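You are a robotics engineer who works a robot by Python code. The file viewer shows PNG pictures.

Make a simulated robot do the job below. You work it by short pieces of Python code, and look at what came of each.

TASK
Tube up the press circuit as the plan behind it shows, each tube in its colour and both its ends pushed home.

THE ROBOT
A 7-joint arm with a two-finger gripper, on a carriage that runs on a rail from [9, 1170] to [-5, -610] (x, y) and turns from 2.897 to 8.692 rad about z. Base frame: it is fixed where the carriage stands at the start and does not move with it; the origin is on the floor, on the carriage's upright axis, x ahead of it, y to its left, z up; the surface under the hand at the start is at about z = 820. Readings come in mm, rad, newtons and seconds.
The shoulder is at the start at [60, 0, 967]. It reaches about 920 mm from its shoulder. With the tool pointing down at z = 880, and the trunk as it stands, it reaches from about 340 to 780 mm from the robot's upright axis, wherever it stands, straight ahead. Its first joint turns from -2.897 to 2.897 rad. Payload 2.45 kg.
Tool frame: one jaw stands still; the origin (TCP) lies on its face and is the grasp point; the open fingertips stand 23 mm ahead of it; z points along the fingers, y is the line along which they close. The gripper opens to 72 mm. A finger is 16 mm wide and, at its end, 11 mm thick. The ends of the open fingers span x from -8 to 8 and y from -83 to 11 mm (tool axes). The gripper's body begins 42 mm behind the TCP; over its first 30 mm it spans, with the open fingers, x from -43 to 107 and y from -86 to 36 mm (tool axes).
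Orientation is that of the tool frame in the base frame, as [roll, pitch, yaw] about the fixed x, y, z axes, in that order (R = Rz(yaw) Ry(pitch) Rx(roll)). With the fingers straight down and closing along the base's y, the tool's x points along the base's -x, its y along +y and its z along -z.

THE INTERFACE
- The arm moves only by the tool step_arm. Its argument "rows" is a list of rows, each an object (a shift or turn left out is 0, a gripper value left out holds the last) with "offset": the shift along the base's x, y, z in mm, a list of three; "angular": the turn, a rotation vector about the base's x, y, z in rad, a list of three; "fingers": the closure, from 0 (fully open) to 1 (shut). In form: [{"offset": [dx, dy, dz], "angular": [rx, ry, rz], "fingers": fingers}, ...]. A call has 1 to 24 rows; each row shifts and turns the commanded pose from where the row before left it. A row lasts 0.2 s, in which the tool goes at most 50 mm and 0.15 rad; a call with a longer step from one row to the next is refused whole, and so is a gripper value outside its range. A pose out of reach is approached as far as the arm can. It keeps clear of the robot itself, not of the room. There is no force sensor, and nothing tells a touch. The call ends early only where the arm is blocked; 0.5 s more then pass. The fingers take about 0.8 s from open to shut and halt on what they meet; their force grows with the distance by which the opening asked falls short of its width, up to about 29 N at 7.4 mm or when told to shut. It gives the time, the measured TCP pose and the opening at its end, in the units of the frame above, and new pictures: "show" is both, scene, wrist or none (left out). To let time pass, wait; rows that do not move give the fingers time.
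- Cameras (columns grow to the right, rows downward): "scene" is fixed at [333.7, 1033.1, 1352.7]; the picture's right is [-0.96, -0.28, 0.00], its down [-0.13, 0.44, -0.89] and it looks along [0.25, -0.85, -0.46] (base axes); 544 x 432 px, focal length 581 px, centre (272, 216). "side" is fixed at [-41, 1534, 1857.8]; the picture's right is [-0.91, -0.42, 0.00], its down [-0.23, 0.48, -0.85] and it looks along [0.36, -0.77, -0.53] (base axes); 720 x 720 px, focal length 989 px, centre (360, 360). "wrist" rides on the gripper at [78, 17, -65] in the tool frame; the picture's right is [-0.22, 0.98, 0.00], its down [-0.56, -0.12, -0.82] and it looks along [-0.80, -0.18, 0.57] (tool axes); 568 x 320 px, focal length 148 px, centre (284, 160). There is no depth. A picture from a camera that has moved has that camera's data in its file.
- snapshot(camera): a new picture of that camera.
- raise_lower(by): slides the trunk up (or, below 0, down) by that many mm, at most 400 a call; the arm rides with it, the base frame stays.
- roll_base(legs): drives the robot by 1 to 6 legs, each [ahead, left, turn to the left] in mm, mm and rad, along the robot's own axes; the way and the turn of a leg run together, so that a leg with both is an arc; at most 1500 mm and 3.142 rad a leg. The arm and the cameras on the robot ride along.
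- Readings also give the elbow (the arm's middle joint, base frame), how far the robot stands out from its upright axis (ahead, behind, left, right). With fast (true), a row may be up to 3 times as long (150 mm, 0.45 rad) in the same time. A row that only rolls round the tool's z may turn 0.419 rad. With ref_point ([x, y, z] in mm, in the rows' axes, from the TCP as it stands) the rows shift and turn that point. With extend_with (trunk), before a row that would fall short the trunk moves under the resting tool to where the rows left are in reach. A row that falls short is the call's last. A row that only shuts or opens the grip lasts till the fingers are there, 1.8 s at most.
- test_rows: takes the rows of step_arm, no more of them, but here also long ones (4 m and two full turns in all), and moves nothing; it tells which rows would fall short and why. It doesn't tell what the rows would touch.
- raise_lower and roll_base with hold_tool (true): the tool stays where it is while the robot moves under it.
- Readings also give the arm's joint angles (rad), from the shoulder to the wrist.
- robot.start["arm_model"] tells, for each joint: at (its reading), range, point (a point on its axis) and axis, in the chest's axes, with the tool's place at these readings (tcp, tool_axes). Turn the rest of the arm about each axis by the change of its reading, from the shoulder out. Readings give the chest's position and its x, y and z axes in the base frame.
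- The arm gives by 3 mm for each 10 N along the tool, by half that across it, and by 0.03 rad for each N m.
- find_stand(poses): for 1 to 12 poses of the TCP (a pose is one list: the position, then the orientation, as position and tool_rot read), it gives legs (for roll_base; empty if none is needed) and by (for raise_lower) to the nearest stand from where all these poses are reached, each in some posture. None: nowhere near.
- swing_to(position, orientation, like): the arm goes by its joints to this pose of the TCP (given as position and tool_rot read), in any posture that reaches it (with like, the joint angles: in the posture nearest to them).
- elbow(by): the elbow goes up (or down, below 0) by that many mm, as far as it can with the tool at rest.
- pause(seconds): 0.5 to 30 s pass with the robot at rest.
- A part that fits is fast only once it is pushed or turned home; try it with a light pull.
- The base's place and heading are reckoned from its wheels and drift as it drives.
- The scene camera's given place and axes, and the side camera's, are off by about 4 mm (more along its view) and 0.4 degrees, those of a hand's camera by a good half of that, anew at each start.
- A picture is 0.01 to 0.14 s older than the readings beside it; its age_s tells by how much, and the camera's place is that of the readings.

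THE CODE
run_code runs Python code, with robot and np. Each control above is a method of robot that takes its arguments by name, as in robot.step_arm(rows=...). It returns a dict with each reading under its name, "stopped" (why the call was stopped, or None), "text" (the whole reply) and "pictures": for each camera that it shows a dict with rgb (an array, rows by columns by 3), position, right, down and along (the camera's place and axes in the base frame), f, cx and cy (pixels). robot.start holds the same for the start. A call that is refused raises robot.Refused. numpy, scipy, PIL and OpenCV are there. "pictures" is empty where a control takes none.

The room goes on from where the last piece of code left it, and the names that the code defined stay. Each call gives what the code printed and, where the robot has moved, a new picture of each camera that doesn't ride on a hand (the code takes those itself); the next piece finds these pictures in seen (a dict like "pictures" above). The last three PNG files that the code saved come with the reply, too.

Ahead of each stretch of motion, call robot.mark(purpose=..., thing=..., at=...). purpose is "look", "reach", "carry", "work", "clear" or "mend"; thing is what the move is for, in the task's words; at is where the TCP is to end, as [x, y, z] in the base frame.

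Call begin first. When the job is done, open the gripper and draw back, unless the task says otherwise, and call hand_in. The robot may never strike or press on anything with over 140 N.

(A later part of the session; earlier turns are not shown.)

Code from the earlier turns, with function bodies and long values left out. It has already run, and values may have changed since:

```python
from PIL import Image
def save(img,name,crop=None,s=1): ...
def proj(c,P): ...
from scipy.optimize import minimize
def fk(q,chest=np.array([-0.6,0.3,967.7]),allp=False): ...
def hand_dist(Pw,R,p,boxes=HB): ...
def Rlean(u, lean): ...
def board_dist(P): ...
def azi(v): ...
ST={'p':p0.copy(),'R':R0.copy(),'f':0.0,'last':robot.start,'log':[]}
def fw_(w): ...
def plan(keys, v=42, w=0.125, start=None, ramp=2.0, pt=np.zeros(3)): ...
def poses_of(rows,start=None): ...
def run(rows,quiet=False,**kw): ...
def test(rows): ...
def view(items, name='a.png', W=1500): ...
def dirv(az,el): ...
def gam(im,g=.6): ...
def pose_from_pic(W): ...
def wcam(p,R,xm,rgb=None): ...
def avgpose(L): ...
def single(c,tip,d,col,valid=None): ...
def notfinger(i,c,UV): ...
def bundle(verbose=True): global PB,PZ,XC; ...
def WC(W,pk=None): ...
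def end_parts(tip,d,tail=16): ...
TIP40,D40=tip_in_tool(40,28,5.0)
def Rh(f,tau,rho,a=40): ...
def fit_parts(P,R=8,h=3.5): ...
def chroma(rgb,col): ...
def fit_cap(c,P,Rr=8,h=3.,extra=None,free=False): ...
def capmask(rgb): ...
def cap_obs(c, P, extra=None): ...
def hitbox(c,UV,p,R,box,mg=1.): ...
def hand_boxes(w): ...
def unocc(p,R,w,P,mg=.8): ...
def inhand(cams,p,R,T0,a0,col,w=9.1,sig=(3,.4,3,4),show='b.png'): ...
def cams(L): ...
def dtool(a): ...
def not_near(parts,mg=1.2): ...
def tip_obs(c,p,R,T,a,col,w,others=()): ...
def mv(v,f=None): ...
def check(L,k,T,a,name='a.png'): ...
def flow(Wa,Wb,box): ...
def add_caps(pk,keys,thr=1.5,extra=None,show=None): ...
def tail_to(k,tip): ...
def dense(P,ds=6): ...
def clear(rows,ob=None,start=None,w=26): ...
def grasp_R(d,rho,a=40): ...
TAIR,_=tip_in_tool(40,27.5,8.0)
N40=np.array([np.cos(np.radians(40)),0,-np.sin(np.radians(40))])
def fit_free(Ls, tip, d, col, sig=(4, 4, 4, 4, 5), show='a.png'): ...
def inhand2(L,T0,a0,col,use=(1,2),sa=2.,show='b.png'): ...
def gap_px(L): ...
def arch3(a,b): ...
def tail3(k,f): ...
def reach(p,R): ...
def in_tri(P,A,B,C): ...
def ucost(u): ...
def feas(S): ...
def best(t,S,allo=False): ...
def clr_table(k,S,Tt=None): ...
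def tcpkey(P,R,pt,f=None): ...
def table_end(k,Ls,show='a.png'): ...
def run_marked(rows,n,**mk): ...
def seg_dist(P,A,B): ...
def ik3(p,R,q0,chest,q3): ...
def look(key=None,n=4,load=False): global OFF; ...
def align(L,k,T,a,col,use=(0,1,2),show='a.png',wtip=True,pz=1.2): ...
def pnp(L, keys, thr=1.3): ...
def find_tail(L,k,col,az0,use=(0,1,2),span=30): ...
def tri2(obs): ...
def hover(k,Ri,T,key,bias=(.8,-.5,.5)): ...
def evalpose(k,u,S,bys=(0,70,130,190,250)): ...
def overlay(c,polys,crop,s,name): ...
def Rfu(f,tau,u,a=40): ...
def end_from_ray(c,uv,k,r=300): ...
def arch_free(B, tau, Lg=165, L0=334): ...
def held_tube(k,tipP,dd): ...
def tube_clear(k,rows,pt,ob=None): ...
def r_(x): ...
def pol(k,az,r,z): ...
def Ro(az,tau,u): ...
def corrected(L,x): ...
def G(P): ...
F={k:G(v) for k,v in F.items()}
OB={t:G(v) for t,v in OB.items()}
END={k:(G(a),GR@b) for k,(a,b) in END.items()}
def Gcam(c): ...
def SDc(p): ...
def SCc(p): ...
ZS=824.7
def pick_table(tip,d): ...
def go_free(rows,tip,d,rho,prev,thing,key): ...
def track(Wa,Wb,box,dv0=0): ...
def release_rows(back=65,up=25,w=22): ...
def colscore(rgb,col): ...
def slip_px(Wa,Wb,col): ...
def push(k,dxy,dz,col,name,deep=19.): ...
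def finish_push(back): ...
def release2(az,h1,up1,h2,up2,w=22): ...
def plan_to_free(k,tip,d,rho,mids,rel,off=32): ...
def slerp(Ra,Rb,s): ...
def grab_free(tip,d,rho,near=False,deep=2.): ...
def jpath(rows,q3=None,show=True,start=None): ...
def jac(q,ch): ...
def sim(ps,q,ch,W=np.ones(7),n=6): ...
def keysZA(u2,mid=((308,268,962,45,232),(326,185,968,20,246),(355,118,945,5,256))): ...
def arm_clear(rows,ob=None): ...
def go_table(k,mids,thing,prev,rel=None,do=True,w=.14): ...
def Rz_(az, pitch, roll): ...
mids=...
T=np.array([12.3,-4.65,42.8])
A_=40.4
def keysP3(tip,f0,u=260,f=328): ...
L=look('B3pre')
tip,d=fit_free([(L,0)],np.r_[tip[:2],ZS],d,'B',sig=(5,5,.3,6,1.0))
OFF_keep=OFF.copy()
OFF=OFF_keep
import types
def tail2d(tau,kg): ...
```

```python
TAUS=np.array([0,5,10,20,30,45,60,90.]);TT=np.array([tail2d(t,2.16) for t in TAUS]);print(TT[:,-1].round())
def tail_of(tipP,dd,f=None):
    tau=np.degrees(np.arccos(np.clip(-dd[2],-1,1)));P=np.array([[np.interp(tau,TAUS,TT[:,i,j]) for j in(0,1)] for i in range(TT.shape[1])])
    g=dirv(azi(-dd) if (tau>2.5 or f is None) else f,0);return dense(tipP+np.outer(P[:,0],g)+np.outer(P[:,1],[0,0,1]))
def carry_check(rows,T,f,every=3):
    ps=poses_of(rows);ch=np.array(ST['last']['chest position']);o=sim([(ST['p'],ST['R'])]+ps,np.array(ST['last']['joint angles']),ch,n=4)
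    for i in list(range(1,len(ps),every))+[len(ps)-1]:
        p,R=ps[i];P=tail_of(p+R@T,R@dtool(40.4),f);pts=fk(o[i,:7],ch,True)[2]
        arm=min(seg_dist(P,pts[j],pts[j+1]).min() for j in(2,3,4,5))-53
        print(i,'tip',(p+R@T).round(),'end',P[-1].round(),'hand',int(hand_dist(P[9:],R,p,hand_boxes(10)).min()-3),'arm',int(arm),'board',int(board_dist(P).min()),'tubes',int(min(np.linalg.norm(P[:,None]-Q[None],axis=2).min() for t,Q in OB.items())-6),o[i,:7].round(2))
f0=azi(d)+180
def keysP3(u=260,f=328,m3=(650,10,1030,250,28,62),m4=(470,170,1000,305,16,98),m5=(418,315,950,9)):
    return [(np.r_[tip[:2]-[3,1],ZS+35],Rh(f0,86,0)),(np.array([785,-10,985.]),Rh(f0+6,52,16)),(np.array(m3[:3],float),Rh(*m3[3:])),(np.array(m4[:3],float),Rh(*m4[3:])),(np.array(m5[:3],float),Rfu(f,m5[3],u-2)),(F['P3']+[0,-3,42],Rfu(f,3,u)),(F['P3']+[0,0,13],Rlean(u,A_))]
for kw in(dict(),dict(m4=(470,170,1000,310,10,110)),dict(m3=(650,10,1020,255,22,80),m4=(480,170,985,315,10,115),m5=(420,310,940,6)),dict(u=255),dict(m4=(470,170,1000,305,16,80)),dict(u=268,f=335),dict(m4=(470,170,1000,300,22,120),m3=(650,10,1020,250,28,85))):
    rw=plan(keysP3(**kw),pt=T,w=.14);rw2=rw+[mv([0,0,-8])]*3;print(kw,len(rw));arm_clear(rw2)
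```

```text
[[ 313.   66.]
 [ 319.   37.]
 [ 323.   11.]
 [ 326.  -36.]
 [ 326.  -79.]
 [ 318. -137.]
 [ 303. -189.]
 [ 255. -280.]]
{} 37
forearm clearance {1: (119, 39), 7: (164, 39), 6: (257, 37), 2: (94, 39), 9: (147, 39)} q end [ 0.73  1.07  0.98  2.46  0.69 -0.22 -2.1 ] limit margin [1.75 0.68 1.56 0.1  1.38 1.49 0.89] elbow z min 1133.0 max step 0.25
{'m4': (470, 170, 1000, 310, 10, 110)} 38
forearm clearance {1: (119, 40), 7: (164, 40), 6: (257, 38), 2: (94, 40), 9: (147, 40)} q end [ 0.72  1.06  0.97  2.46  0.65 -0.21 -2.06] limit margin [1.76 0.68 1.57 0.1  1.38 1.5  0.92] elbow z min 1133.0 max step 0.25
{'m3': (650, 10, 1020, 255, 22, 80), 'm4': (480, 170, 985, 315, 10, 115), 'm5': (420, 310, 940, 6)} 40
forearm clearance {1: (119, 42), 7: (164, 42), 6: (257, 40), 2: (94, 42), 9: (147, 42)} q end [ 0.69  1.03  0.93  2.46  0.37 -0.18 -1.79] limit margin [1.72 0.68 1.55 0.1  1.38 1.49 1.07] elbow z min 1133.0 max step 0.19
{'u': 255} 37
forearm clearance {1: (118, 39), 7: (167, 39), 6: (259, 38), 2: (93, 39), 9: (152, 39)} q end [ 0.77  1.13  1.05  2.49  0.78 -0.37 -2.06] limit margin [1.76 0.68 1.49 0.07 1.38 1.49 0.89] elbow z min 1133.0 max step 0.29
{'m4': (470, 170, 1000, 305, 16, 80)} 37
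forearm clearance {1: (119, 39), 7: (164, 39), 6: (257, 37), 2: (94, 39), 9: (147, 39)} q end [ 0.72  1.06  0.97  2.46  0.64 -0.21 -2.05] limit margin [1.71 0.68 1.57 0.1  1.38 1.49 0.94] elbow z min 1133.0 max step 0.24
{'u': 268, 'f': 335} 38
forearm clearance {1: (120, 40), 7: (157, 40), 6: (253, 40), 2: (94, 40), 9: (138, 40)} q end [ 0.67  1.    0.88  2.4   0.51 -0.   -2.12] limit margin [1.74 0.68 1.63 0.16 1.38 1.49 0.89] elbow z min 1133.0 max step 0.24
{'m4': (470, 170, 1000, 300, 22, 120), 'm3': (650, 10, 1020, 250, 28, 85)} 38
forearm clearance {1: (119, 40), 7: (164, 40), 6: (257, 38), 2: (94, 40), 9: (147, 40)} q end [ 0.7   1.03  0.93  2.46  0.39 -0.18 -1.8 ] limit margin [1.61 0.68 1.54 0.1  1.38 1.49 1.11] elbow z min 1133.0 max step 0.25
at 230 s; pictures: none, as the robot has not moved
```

```python
kw=dict(u=260,f=326,m3=(650,10,1020,255,24,72),m4=(480,170,990,312,12,108),m5=(420,310,945,7))
rows=plan(keysP3(**kw),pt=T,w=.14,ramp=2.5);clear(rows,w=10);arm_clear(rows);test(rows);carry_check(rows,T,326)
```

```text
39 rows; clearance {1: (71, 37), 7: (113, 38), 6: (204, 38), 2: (34, 38), 9: (85, 38), 'board': 64, 'zmin': 823}
forearm clearance {1: (122, 38), 7: (169, 38), 6: (258, 38), 2: (100, 38), 9: (150, 38)} q end [ 0.72  0.96  0.97  2.46  0.46 -0.13 -1.85] limit margin [1.72 0.67 1.56 0.1  1.37 1.48 1.08] elbow z min 1131.0 max step 0.21
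test: every row is in reach
1 tip [851.  15. 853.] end [609. -79. 582.] hand 13 arm 58 board 120 tubes 415 [ 0.17  1.34 -0.53  0.95  1.41  0.96  1.15]
4 tip [820.   2. 942.] end [ 555. -118.  738.] hand 13 arm 59 board 133 tubes 414 [ 0.07  1.23 -0.81  0.86  0.88  1.24  1.46]
7 tip [774. -10. 990.] end [ 501. -160.  833.] hand 13 arm 59 board 146 tubes 410 [-0.04  1.13 -0.93  0.97  0.61  1.28  1.29]
10 tip [ 740.   -8. 1004.] end [ 495. -207.  867.] hand 13 arm 58 board 154 tubes 399 [-0.13  0.98 -0.87  1.27  0.66  0.96  0.9 ]
13 tip [ 715.   -4. 1012.] end [ 512. -252.  897.] hand 13 arm 57 board 162 tubes 391 [-0.11  0.83 -0.71  1.49  0.73  0.67  0.47]
16 tip [ 689.    1. 1017.] end [ 540. -286.  931.] hand 12 arm 56 board 172 tubes 381 [ 0.05  0.67 -0.42  1.66  0.82  0.42 -0.03]
19 tip [ 654.    9. 1020.] end [ 569. -305.  964.] hand 12 arm 54 board 188 tubes 366 [ 0.42  0.56  0.05  1.82  0.93  0.23 -0.61]
22 tip [ 611.   28. 1018.] end [ 599. -297.  981.] hand 12 arm 51 board 206 tubes 339 [ 0.88  0.57  0.56  1.96  0.93  0.2  -1.13]
25 tip [ 574.   58. 1013.] end [ 640. -260.  985.] hand 11 arm 47 board 220 tubes 305 [ 1.07  0.63  0.75  2.02  0.73  0.39 -1.45]
28 tip [ 534.  100. 1005.] end [ 678. -191.  987.] hand 11 arm 43 board 239 tubes 263 [ 1.14  0.68  0.83  2.05  0.48  0.6  -1.7 ]
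31 tip [482. 168. 991.] end [703. -67. 993.] hand 11 arm 39 board 211 tubes 206 [ 1.12  0.7   0.91  2.16  0.31  0.67 -1.89]
34 tip [430. 277. 959.] end [700. 105. 982.] hand 11 arm 38 board 87 tubes 110 [ 0.96  0.74  0.99  2.36  0.37  0.4  -1.91]
37 tip [412. 349. 896.] end [672. 174. 959.] hand 11 arm 33 board 95 tubes 33 [ 0.73  0.93  0.98  2.46  0.46 -0.08 -1.85]
38 tip [412. 349. 888.] end [671. 175. 955.] hand 11 arm 33 board 93 tubes 33 [ 0.72  0.96  0.97  2.46  0.46 -0.13 -1.85]
at 230 s; pictures: scene, side
```

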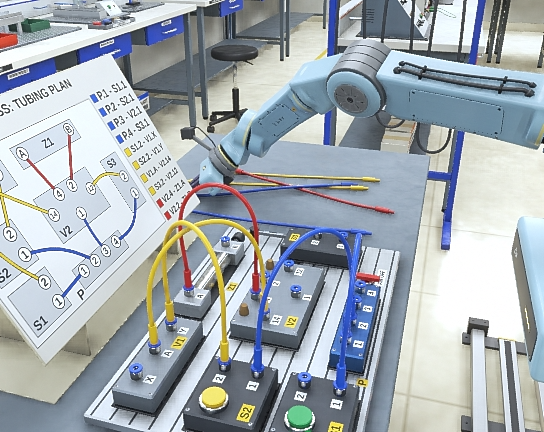

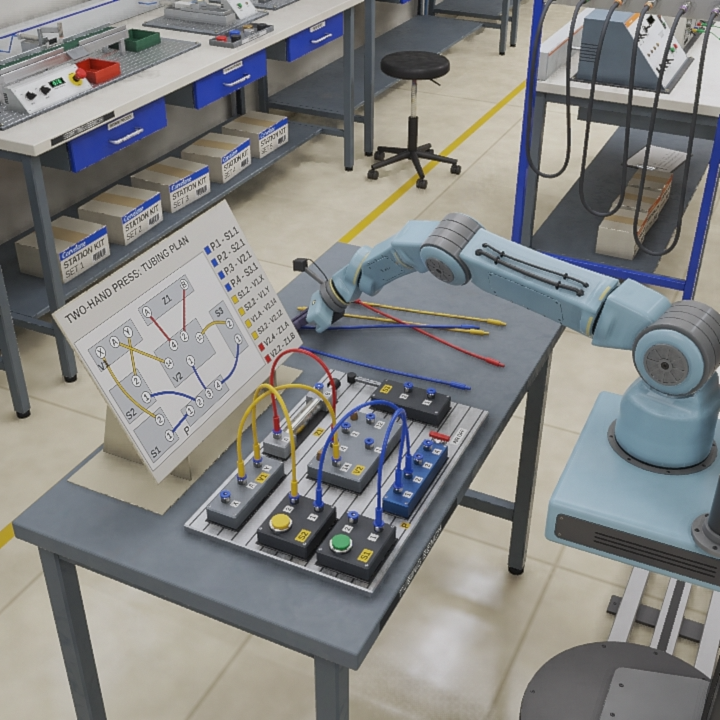

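```python
k='P3';keys=keysP3(**kw);keys[-1]=(F[k]+[0,0,13]-OFF-[.3,-2,.8],Rlean(260,A_))
rows=plan(keys,pt=T,w=.14,ramp=2.5)
robot.mark(purpose='carry',thing='blue tube to P.3',at=list(map(float,poses_of(rows)[-1][0])))
run(rows)
L=look('P3h')
T1,nn=inhand2(L,T,A_,'B',use=(),show=None)
x=pnp(L,['P3','P4','V21','V212','V22'],thr=2.)
D=align(L,k,T,A_,'B',pz=2.5)
save(gam(L['W']['rgb']),'b.png',s=2)
```

```text
t 234.3 pos [ 637.     5.4 1062.1] err [-0.2 -0.6  0.9] [0.006 0.    0.002] w 9.1 q [ 0.4   0.57  0.02  1.82  0.99  0.25 -0.67] stop None
t 238.6 pos [404.6 333.5 929. ] err [ 0.7 -0.4  0.7] [0.    0.003 0.007] w 9.1 q [ 0.73  0.98  0.99  2.46  0.63 -0.13 -2.02] stop None
pic pose err [ 0.8 -0.2  0.4] OFF [ 0.6  0.1 -0.1]
wrist tip px [272.2   99.31] [0.05 0.66] 0.56
wrist only: along, depth [-0.68  0.15] [11.97 -4.6  42.18]
pnp ['P3', 'P4', 'V21', 'V212', 'V22'] hand shift [ 1.07 -3.24 -0.34] [-0.0003 -0.0015 -0.0006] sd [0.22 0.34 0.22] res [-0.4  0.2  0.2 -0.2  0.1 -0.2 -0.2  0.1  0.2  0.1]
cam 0 cap shift [2.72 1.03] 1.0 tip shift [0.1  0.63] [0.06 0.12] 0.58
cam 1 cap shift [ 1.55 -1.28] 1.2 tip shift [3.3  0.91] [0.22 0.66] 0.92
cam 2 cap shift [-0.02  1.13] 3.3 tip shift [-0.35 -2.78] [0.24 0.38] 2.01
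correction [-0.83  3.98 -0.39] sd [0.18 0.42 0.33] res [ 1.7 -0.9  3.2  5.1 -0.7 -1.5] tip->hole [ -0.53   2.03 -13.23]
tile 0 origin (240, 62) scale 8.333 at (0, 0)
tile 1 origin (398, 432) scale 12.5 at (500, 0)
tile 2 origin (331, 268) scale 9.615 at (1000, 0)
at 239 s; pictures: scene, side, a.png, b.png
```

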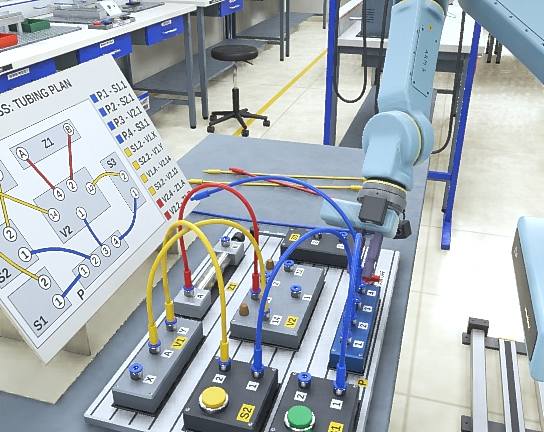

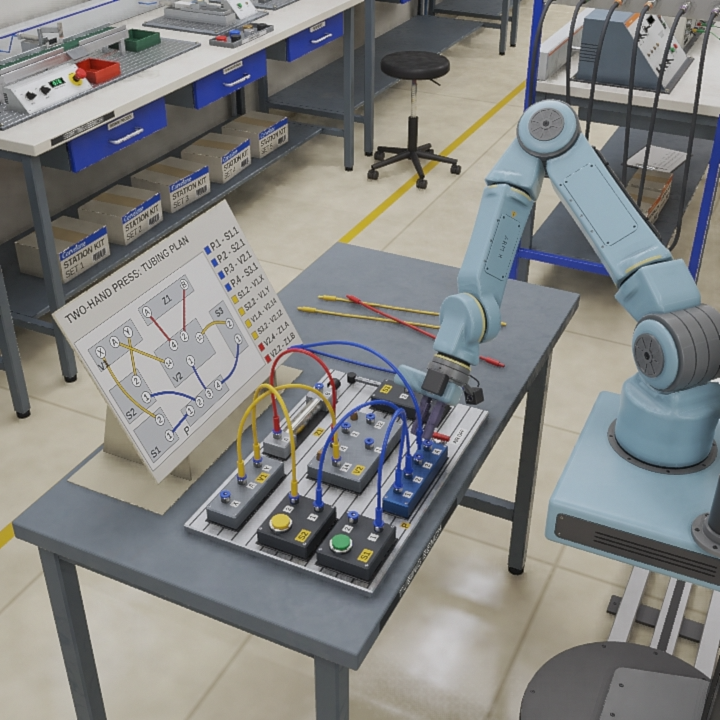

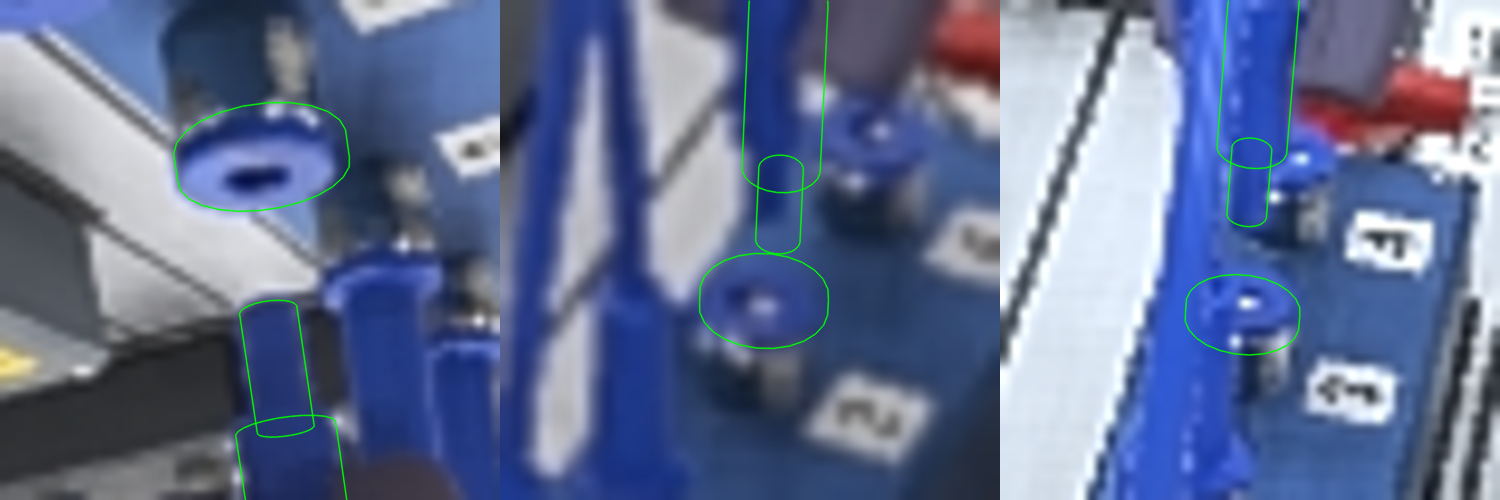

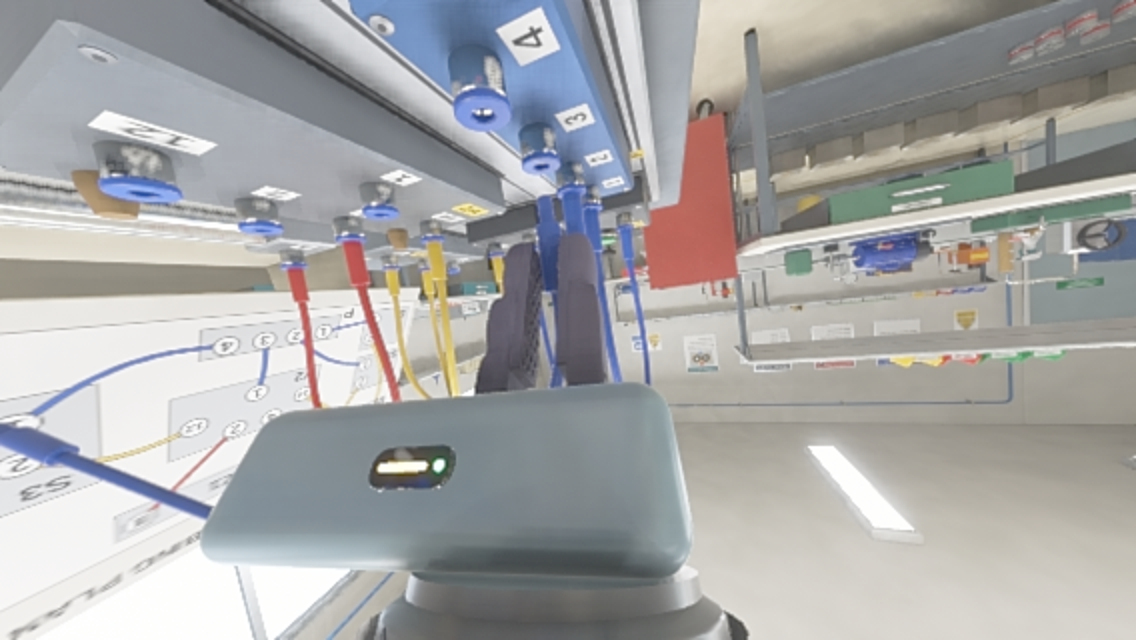

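```python
Lc=corrected(L,x);p,R=Lc['pose'];t_=p+R@T1;print((F[k]-t_).round(2))
D=align(Lc,k,T1,A_,'B',use=(0,),show=None)
cs=cams(Lc);view([(c,F[k]+[0,0,8],h,end_parts(t_,R@dtool(A_))[:2],[F[k],F['P4'],t_]) for c,h in zip(cs,(24,15,20))],'a.png')
save(np.hstack([np.array(Image.fromarray(gam(c['rgb'])).crop((int(proj(c,F[k]+[0,0,8])[0][0])-h,int(proj(c,F[k]+[0,0,8])[0][1])-h,int(proj(c,F[k]+[0,0,8])[0][0])+h,int(proj(c,F[k]+[0,0,8])[0][1])+h)).resize((500,500),Image.BICUBIC)) for c,h in zip(cs,(24,15,20))]),'b.png',s=1)
```

```text
[ -0.76   1.44 -13.19]
cam 0 cap shift [ 0.2  -0.14] 0.9 tip shift [-0.03  0.02] [0.06 0.12] 0.57
correction [-0.24  0.05 -0.1 ] sd [0.44 1.04 0.55] res [ 0. -0.] tip->hole [ -1.     1.49 -13.29]
tile 0 origin (249, 69) scale 10.417 at (0, 0)
tile 1 origin (403, 437) scale 16.667 at (500, 0)
tile 2 origin (337, 274) scale 12.5 at (1000, 0)
at 239 s; pictures: a.png, b.png
```

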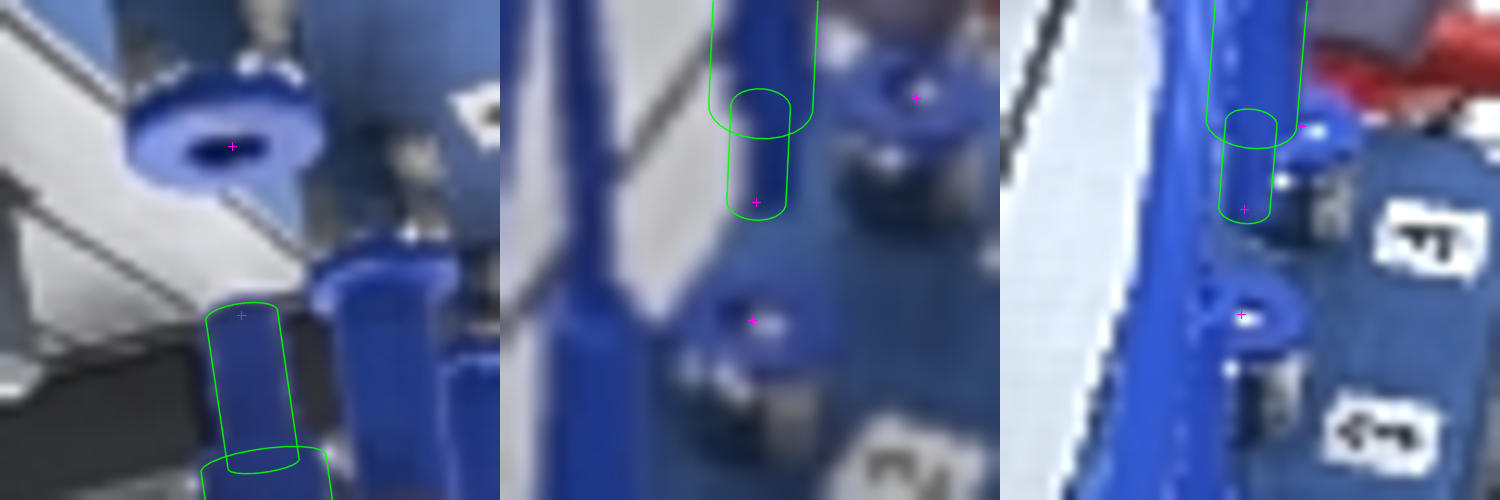

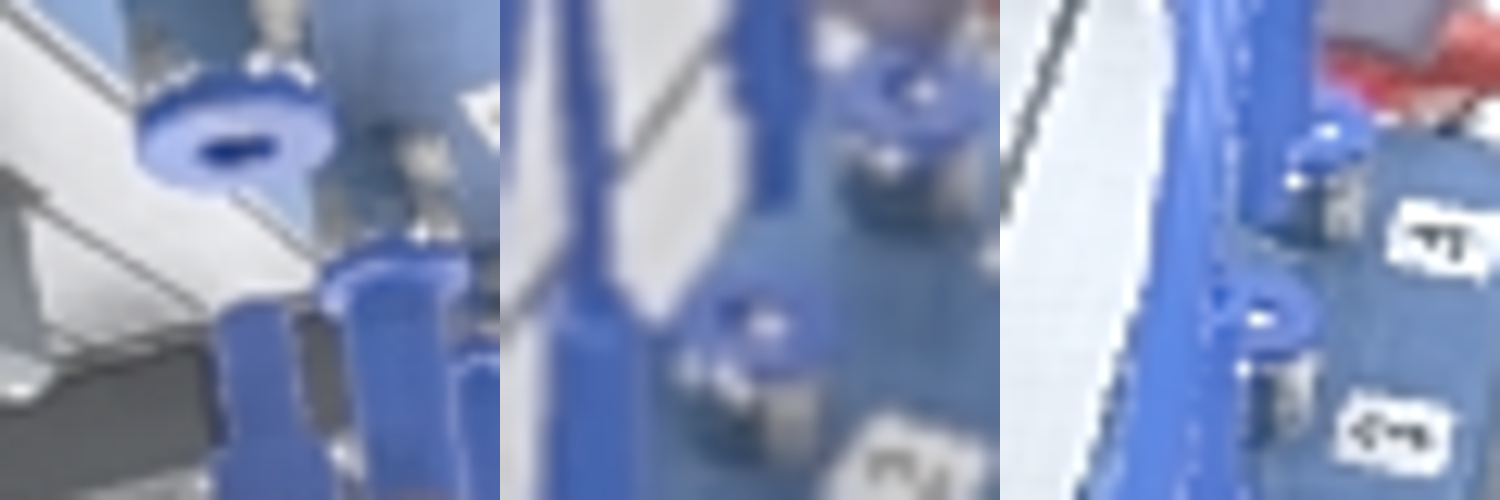

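```python
T=T1.copy()
push('P3',(-.85,2.4),13.5,'B','blue tube in P.3')
L=look('P3s',load=True);cs=cams(L)
view([(cs[0],np.array([30.,225]),60),(cs[1],np.array([305.,345]),30),(cs[2],np.array([205.,195]),30)],'a.png')
```

```text
t 240.9 pos [404.1 336.8 911.2] err [1.1 0.5 3.4] [ 0.006 -0.008  0.006] w 9.4 q [ 0.73  1.06  0.99  2.46  0.69 -0.22 -2.09] stop None
depth after 7 mm: 3.9
pressed: depth 11.5 give 7.5 slip px 2.3 None
Traceback (most recent call last):
  File "code127", line 2, in <module>
    push('P3',(-.85,2.4),13.5,'B','blue tube in P.3')
    ~~~~^^^^^^^^^^^^^^^^^^^^^^^^^^^^^^^^^^^^^^^^^^^^^
  File "code101", line 19, in push
    save(np.hstack([gam(x)[85:155,250:300] for x in(SEAT_REF,W0['rgb'],W['rgb'],Wa['rgb'])]),'b.png',s=7);raise RuntimeError('may have slipped; still pressing')
                                                                                                          ^^^^^^^^^^^^^^^^^^^^^^^^^^^^^^^^^^^^^^^^^^^^^^^^^^^^^^
RuntimeError: may have slipped; still pressing
at 242 s; pictures: scene, side, b.png
```

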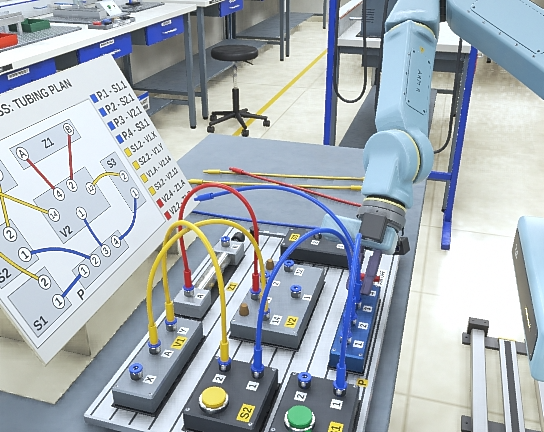

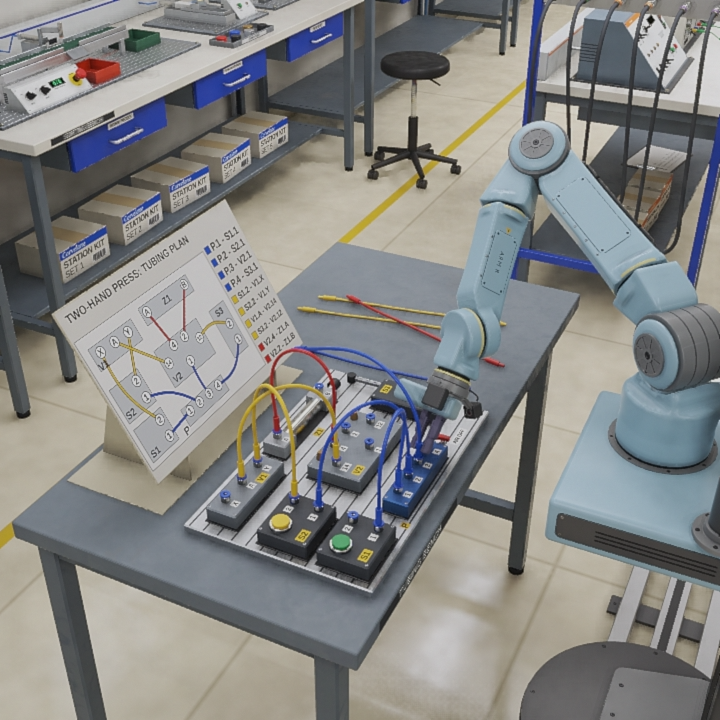

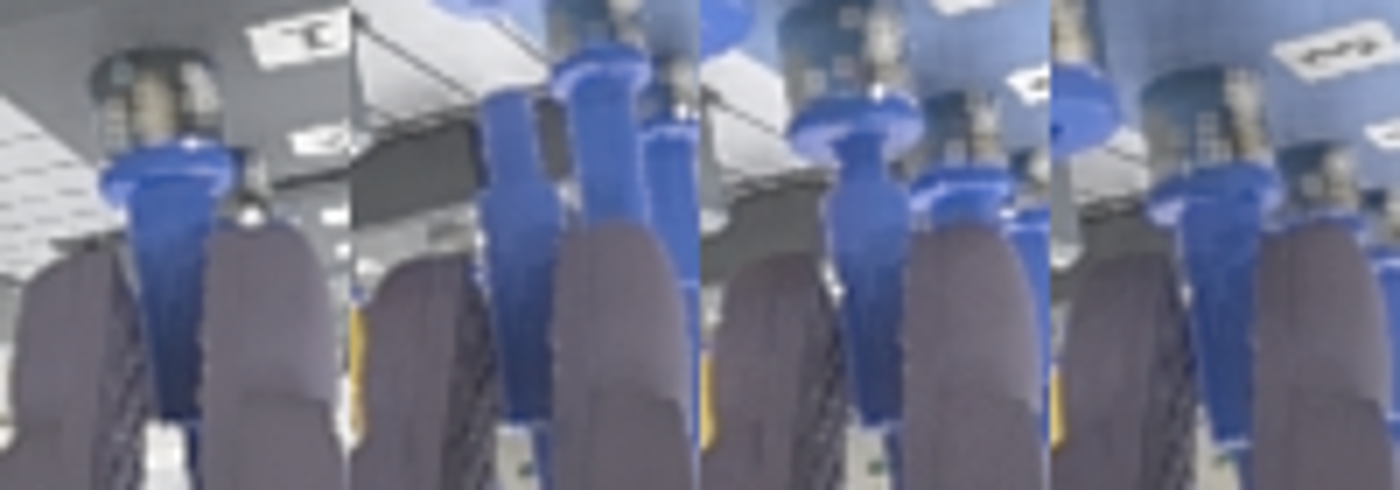

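```python
finish_push(19-10.6-1.8)
L=look('P3s',load=True);cs=cams(L)
view([(cs[0],np.array([50.,225]),60),(cs[1],np.array([305.,345]),30),(cs[2],np.array([205.,195]),30)],'a.png')
```

```text
t 243.7 pos [403.7 335.7 903.6] err [ 0.7 -0.6 -1.3] [-0.    -0.     0.004] w 9.4 q [ 0.72  1.08  0.98  2.45  0.68 -0.22 -2.08] stop None
pulled: collar moved px (array([ 0.04, -0.06]), 0.968)
pic pose err [ 0.2 -0.4 -1.9] OFF [ 0.6  0.1 -0.1]
tile 0 origin (-10, 165) scale 4.167 at (0, 0)
tile 1 origin (275, 315) scale 8.333 at (500, 0)
tile 2 origin (175, 165) scale 8.333 at (1000, 0)
at 244 s; pictures: scene, side, b.png, a.png
```

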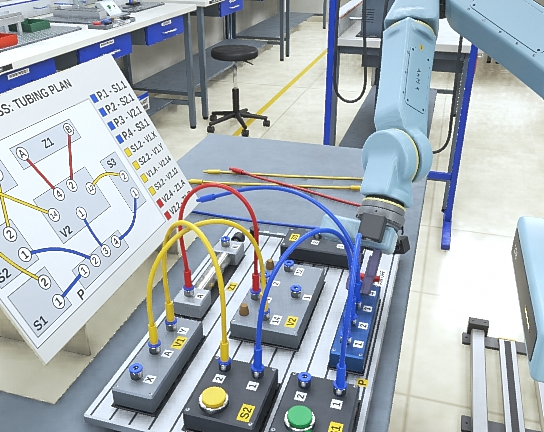

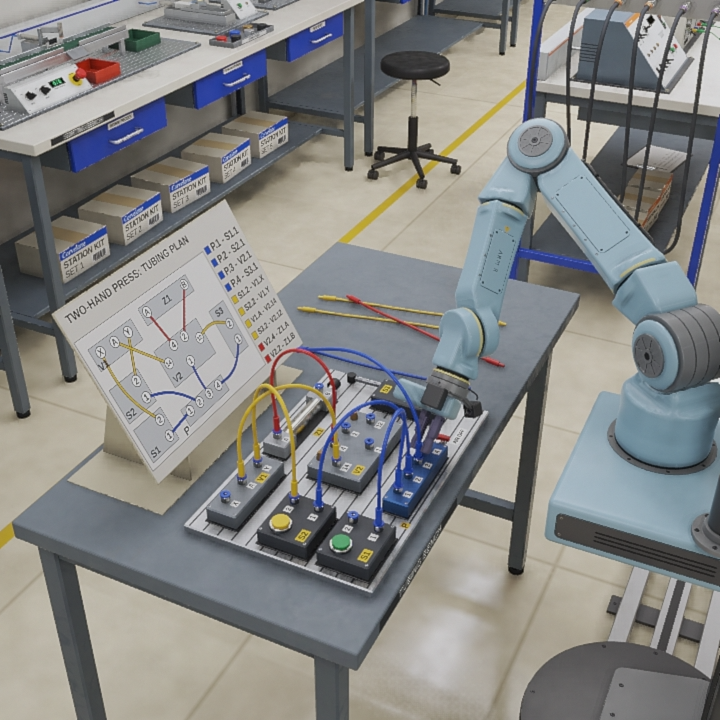

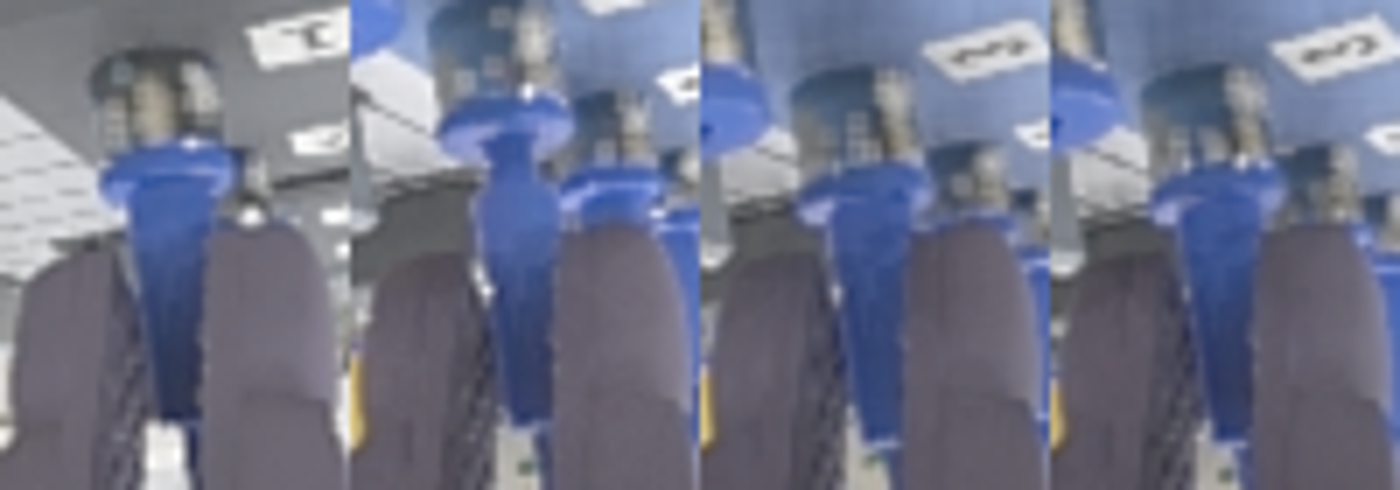

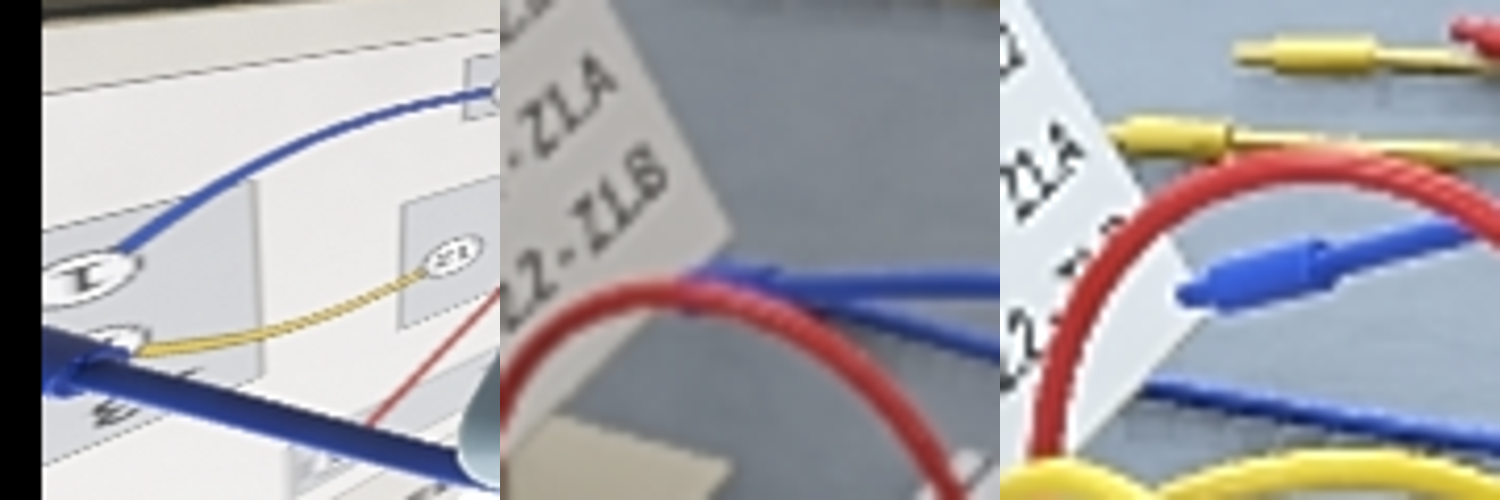

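```python
Pr=tri2([(cs[0],np.array([10.4,253.3])),(cs[2],np.array([214.0,196.6])),(cs[1],np.array([308,349.3]))]);e=Pr-F['P3'];print(azi(e),np.linalg.norm(e[:2]))
d=dirv(azi(e),-26);tip=Pr+38*d
tip,d=fit_free([(L,0),(L,2)],tip,d,'B',sig=(4,4,4,3,4));print(tip,azi(d),azi(tip-F['P3']))
OB['tail']=tail_to('P3',tip);p,R=L['pose'];print('tail-hand',hand_dist(OB['tail'][8:],R,p,hand_boxes(10)).min()-3)
for rho in(-45,-60,-75):
    Rg=grasp_R(d,rho);print(rho,Rg[:,2].round(2))
    rows,ok=plan_to_free('P3',tip,d,rho,[(np.array([480,175,1000.]),slerp(ST['R'],Rg,.6))],(245,26,14,45,45),off=28)
```

```text
tri [654.7 269.2 964.4] [ 0.   1.1 -0.3  0.9 -0.5  1.3]
341.7431329477424 255.08528570721597
end [687.6 256.4 949.1 337.4 -25.8] sd [0.21 0.34 0.23 0.64 0.44] rms 0.66
tile 0 origin (-43, 217) scale 10.606 at (0, 0)
tile 1 origin (186, 179) scale 17.5 at (700, 0)
[687.63877528 256.39624821 949.10411345] 337.4220384295022 341.3719612739456
tail-hand 6.4834564443448635
-45 [ 0.63  0.23 -0.74]
14 rows; clearance {1: (87, 0), 7: (119, 0), 6: (193, 13), 2: (48, 0), 9: (100, 0), 'tail': (13, 0), 'board': 99, 'zmin': 887}
forearm clearance {1: (115, 2), 7: (161, 0), 6: (233, 17), 2: (89, 0), 9: (126, 17), 'tail': (46, 0)} q end [ 0.41  0.74  0.53  1.97  0.27 -0.21 -2.54] limit margin [1.84 0.97 1.58 0.02 2.19 2.61 0.46] elbow z min 1261.0 max step 0.16
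test: every row is in reach
tail [4, 4, 7, 7, 27, 57, 86, 100, 108, 112, 113, 110, 100, 80, 56, 34, 22, 19]
-60 [ 0.72  0.3  -0.62]
14 rows; clearance {1: (86, 0), 7: (118, 0), 6: (211, 13), 2: (47, 0), 9: (99, 0), 'tail': (12, 0), 'board': 102, 'zmin': 887}
forearm clearance {1: (115, 2), 7: (161, 0), 6: (242, 17), 2: (89, 0), 9: (131, 17), 'tail': (46, 0)} q end [ 0.67  0.92  0.84  2.05  0.34 -0.47 -2.5 ] limit margin [1.75 0.97 1.54 0.02 2.19 2.39 0.5 ] elbow z min 1261.0 max step 0.14
test: every row is in reach
tail [4, 4, 7, 7, 26, 54, 83, 99, 108, 113, 115, 113, 103, 84, 62, 39, 23, 18]
-75 [ 0.81  0.34 -0.48]
14 rows; clearance {1: (86, 0), 7: (118, 0), 6: (214, 0), 2: (47, 0), 9: (99, 0), 'tail': (12, 0), 'board': 104, 'zmin': 886}
forearm clearance {1: (115, 2), 7: (161, 0), 6: (247, 17), 2: (89, 0), 9: (131, 17), 'tail': (46, 0)} q end [ 0.81  1.14  1.04  2.11  0.32 -0.73 -2.4 ] limit margin [1.66 0.92 1.43 0.02 2.19 2.14 0.6 ] elbow z min 1246.0 max step 0.13
test: every row is in reach
tail [4, 4, 7, 7, 25, 53, 82, 99, 109, 115, 117, 116, 107, 89, 67, 42, 24, 18]
at 244 s; pictures: scene, side, a.png
```

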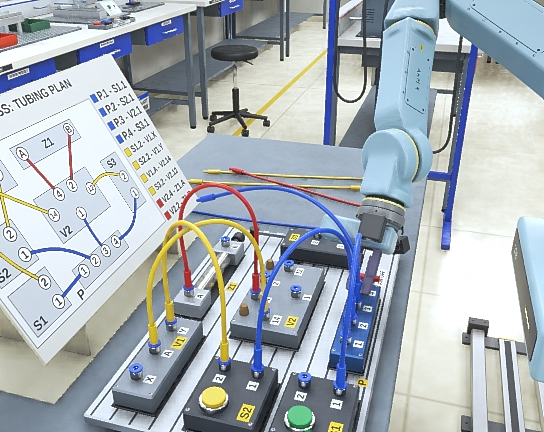

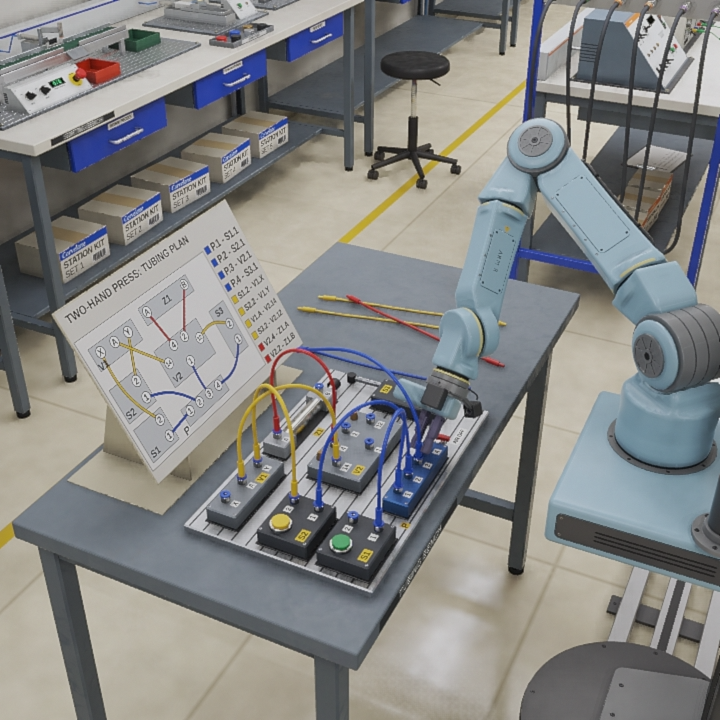

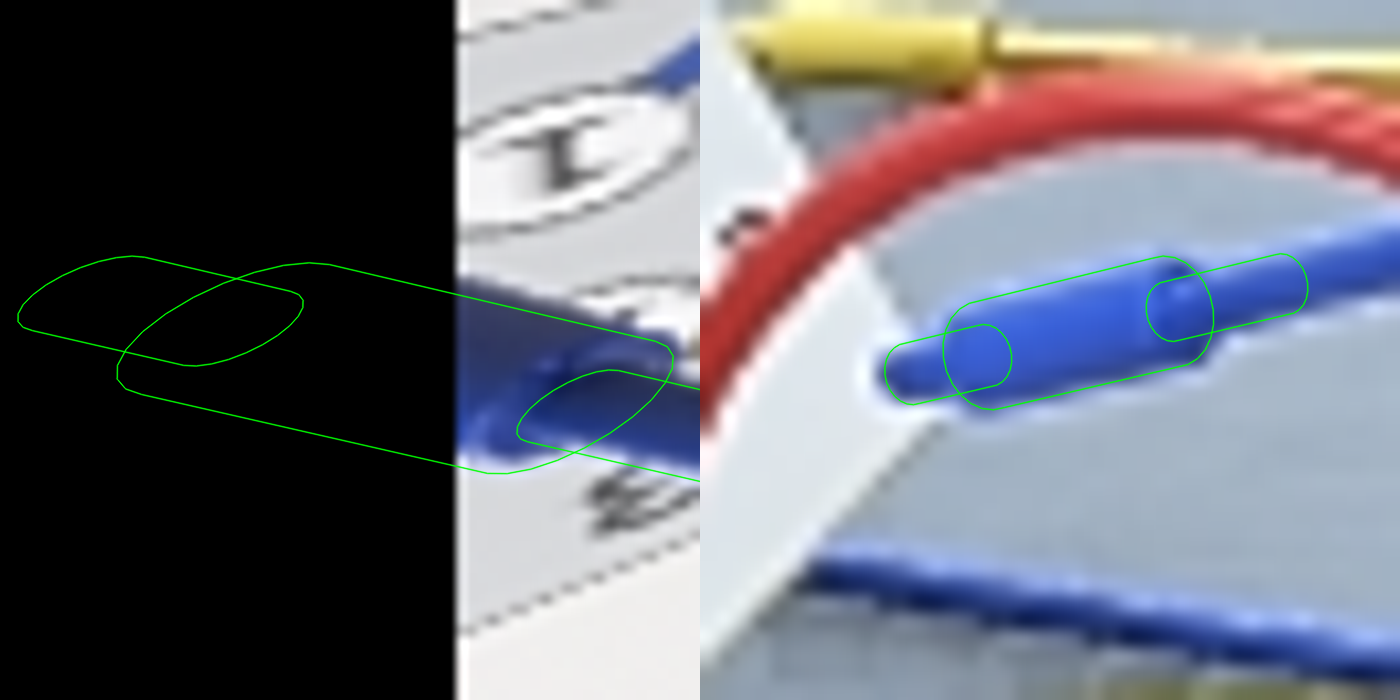

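```python
rho=-70;Rg=grasp_R(d,rho)
rows,st,keys=release2(275,26,14,48,45);keys+=[(np.array([490,175,990.]),slerp(ST['R'],Rg,.6),fw_(24))]
rows=rows+plan(keys,start=st,ramp=1.5);clear(rows[4:],start=poses_of(rows[:4])[-1],w=22);arm_clear(rows)
if 'every' in test(rows):
    robot.mark(purpose='clear',thing='blue tube at P.3',at=list(map(float,keys[1][0])))
    run_marked(rows,7,purpose='reach',thing='free end of blue tube',at=list(map(float,tip-Rg@TAIR)))
    L=look('B3mid',n=3);view([(c,tip-20*d,h,end_parts(tip,d)) for c,h in zip(cams(L),(60,35,35))])
```

```text
9 rows; clearance {1: (91, 0), 7: (121, 0), 6: (219, 0), 2: (52, 0), 9: (103, 0), 'tail': (16, 0), 'board': 232, 'zmin': 890}
forearm clearance {1: (115, 2), 7: (161, 0), 6: (254, 0), 2: (89, 0), 9: (146, 1), 'tail': (46, 0)} q end [ 1.12  0.84  1.07  2.39  0.39 -0.22 -2.39] limit margin [1.74 0.97 1.49 0.08 2.19 2.61 0.61] elbow z min 1261.0 max step 0.19
test: every row is in reach
t 247.8 pos [490.3 175.3 989.7] err [ 0.3  0.3 -0.3] [ 0.    -0.     0.001] w 23.6 q [ 1.12  0.82  1.06  2.39  0.32 -0.21 -2.31] stop None
pic pose err [-0.5  0.7 -0.6] OFF [ 0.5  0.3 -0.2]
tile 0 origin (150, 32) scale 4.167 at (0, 0)
tile 1 origin (266, 315) scale 7.143 at (500, 0)
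tile 2 origin (171, 164) scale 7.143 at (1000, 0)
at 248 s; pictures: scene, side, a.png
```

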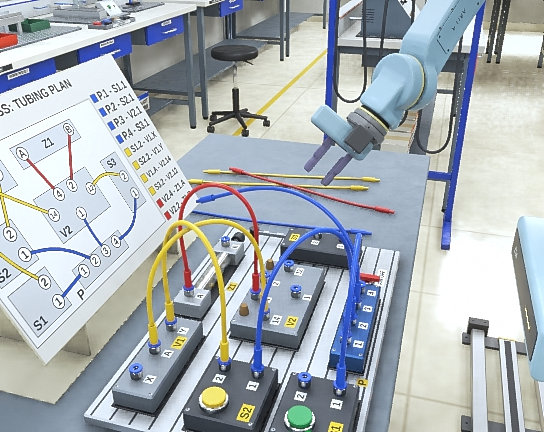

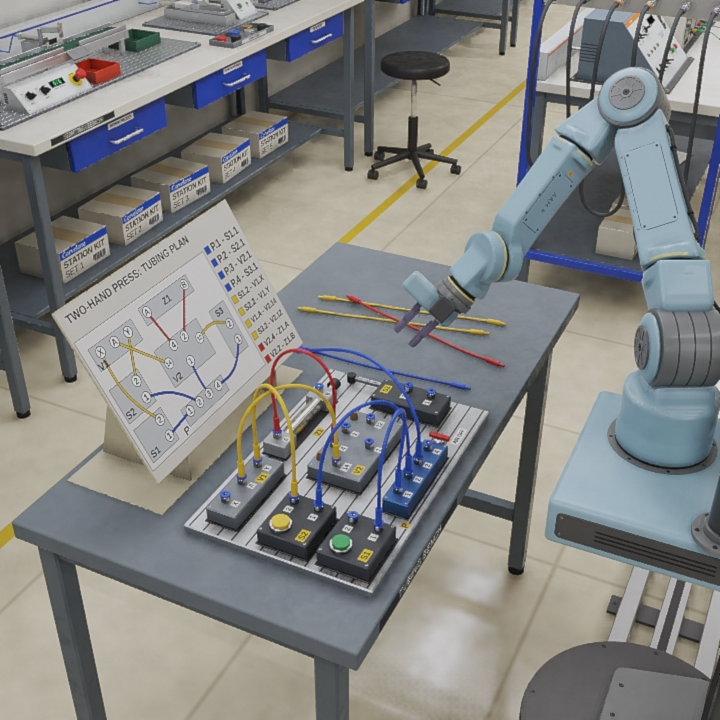

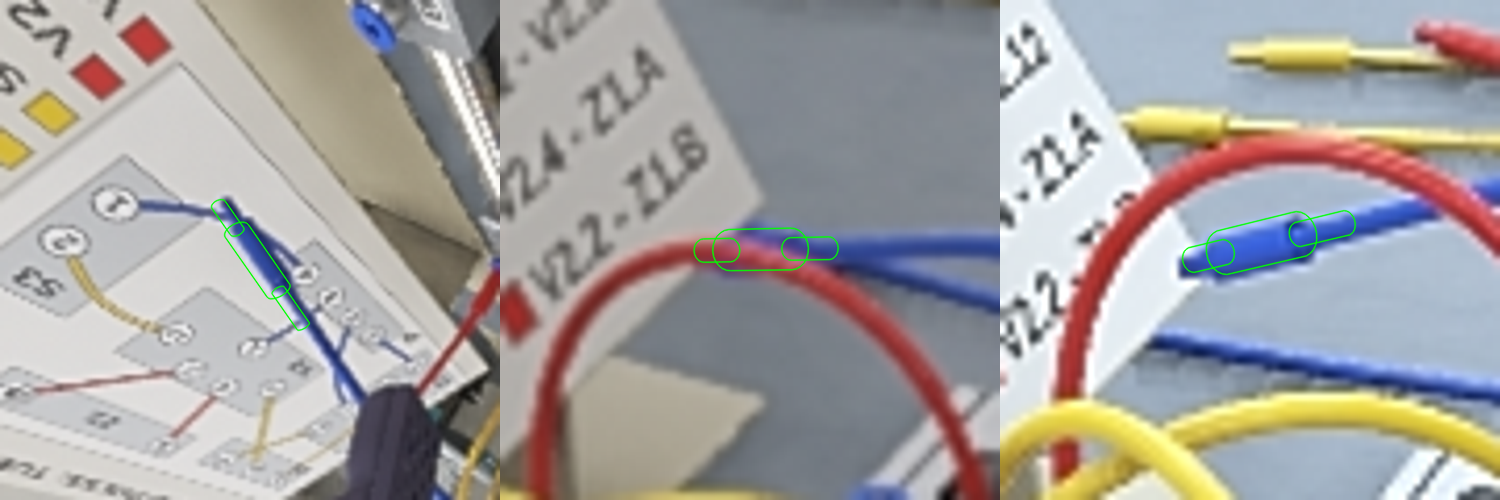

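```python
tip,d=fit_free([(L,0),(L,2)],tip+[0,0,-1.5],d,'B',sig=(2,2,2,2,2),show=None);print(tip,azi(d))
OB['tail']=tail_to('P3',tip);Rg=grasp_R(d,rho)
rows=plan([(tip+Rg@(N40*60+[0,7,0])-12*d-OFF,Rg,fw_(26)),(tip+Rg@(N40*20+[0,7,0])-OFF,Rg,fw_(26))],pt=TAIR,ramp=1.5);clear(rows);arm_clear(rows)
if 'every' in test(rows):
    run(rows);L=look('B3free',n=3)
    tip,d=fit_free([(L,0),(L,2)],tip,d,'B',sig=(3,3,3,2,3));print(tip,azi(d))
    p,R=L['pose'];print('tool',(R.T@(tip-p)).round(1),(R.T@d).round(3),'want',TAIR-N40*20-[0,7,0],p-ST['p'])
```

```text
end [687.3 258.4 947.9 349.2 -23.7] sd [0.25 0.42 0.17 1.37 0.36] rms 0.73
[687.3300454  258.43443024 947.93887598] 349.16589794730515
8 rows; clearance {1: (234, 0), 7: (177, 7), 6: (207, 7), 2: (210, 0), 9: (123, 7), 'tail': (17, 7), 'board': 97, 'zmin': 942}
forearm clearance {1: (249, 7), 7: (200, 7), 6: (257, 7), 2: (223, 7), 9: (147, 7), 'tail': (76, 7)} q end [ 0.83  1.13  1.02  2.02  0.07 -0.41 -2.53] limit margin [1.75 0.93 1.5  0.19 2.56 2.46 0.45] elbow z min 1249.0 max step 0.09
test: every row is in reach
t 250.0 pos [643.9 229.1 964.6] err [-0.4 -1.5  0.4] [-0.006 -0.     0.001] w 25.3 q [ 0.84  1.12  1.02  2.02  0.08 -0.4  -2.54] stop None
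pic pose err [-0.3 -0.7 -1.8] OFF [ 0.3  0.1 -0.4]
end [687.9 257.6 947.3 348.  -25.8] sd [0.13 0.37 0.09 1.04 0.17] rms 0.46
tile 0 origin (238, 94) scale 10.606 at (0, 0)
tile 1 origin (187, 179) scale 17.5 at (700, 0)
[687.87697384 257.56921669 947.30178994] 347.95511251742
tool [  1.1 -12.2  52.7] [0.645 0.041 0.763] want [  0.48412595 -12.          51.7796735 ] [-0.03247482 -0.47841844 -0.52345422]
at 250 s; pictures: scene, side, a.png
```

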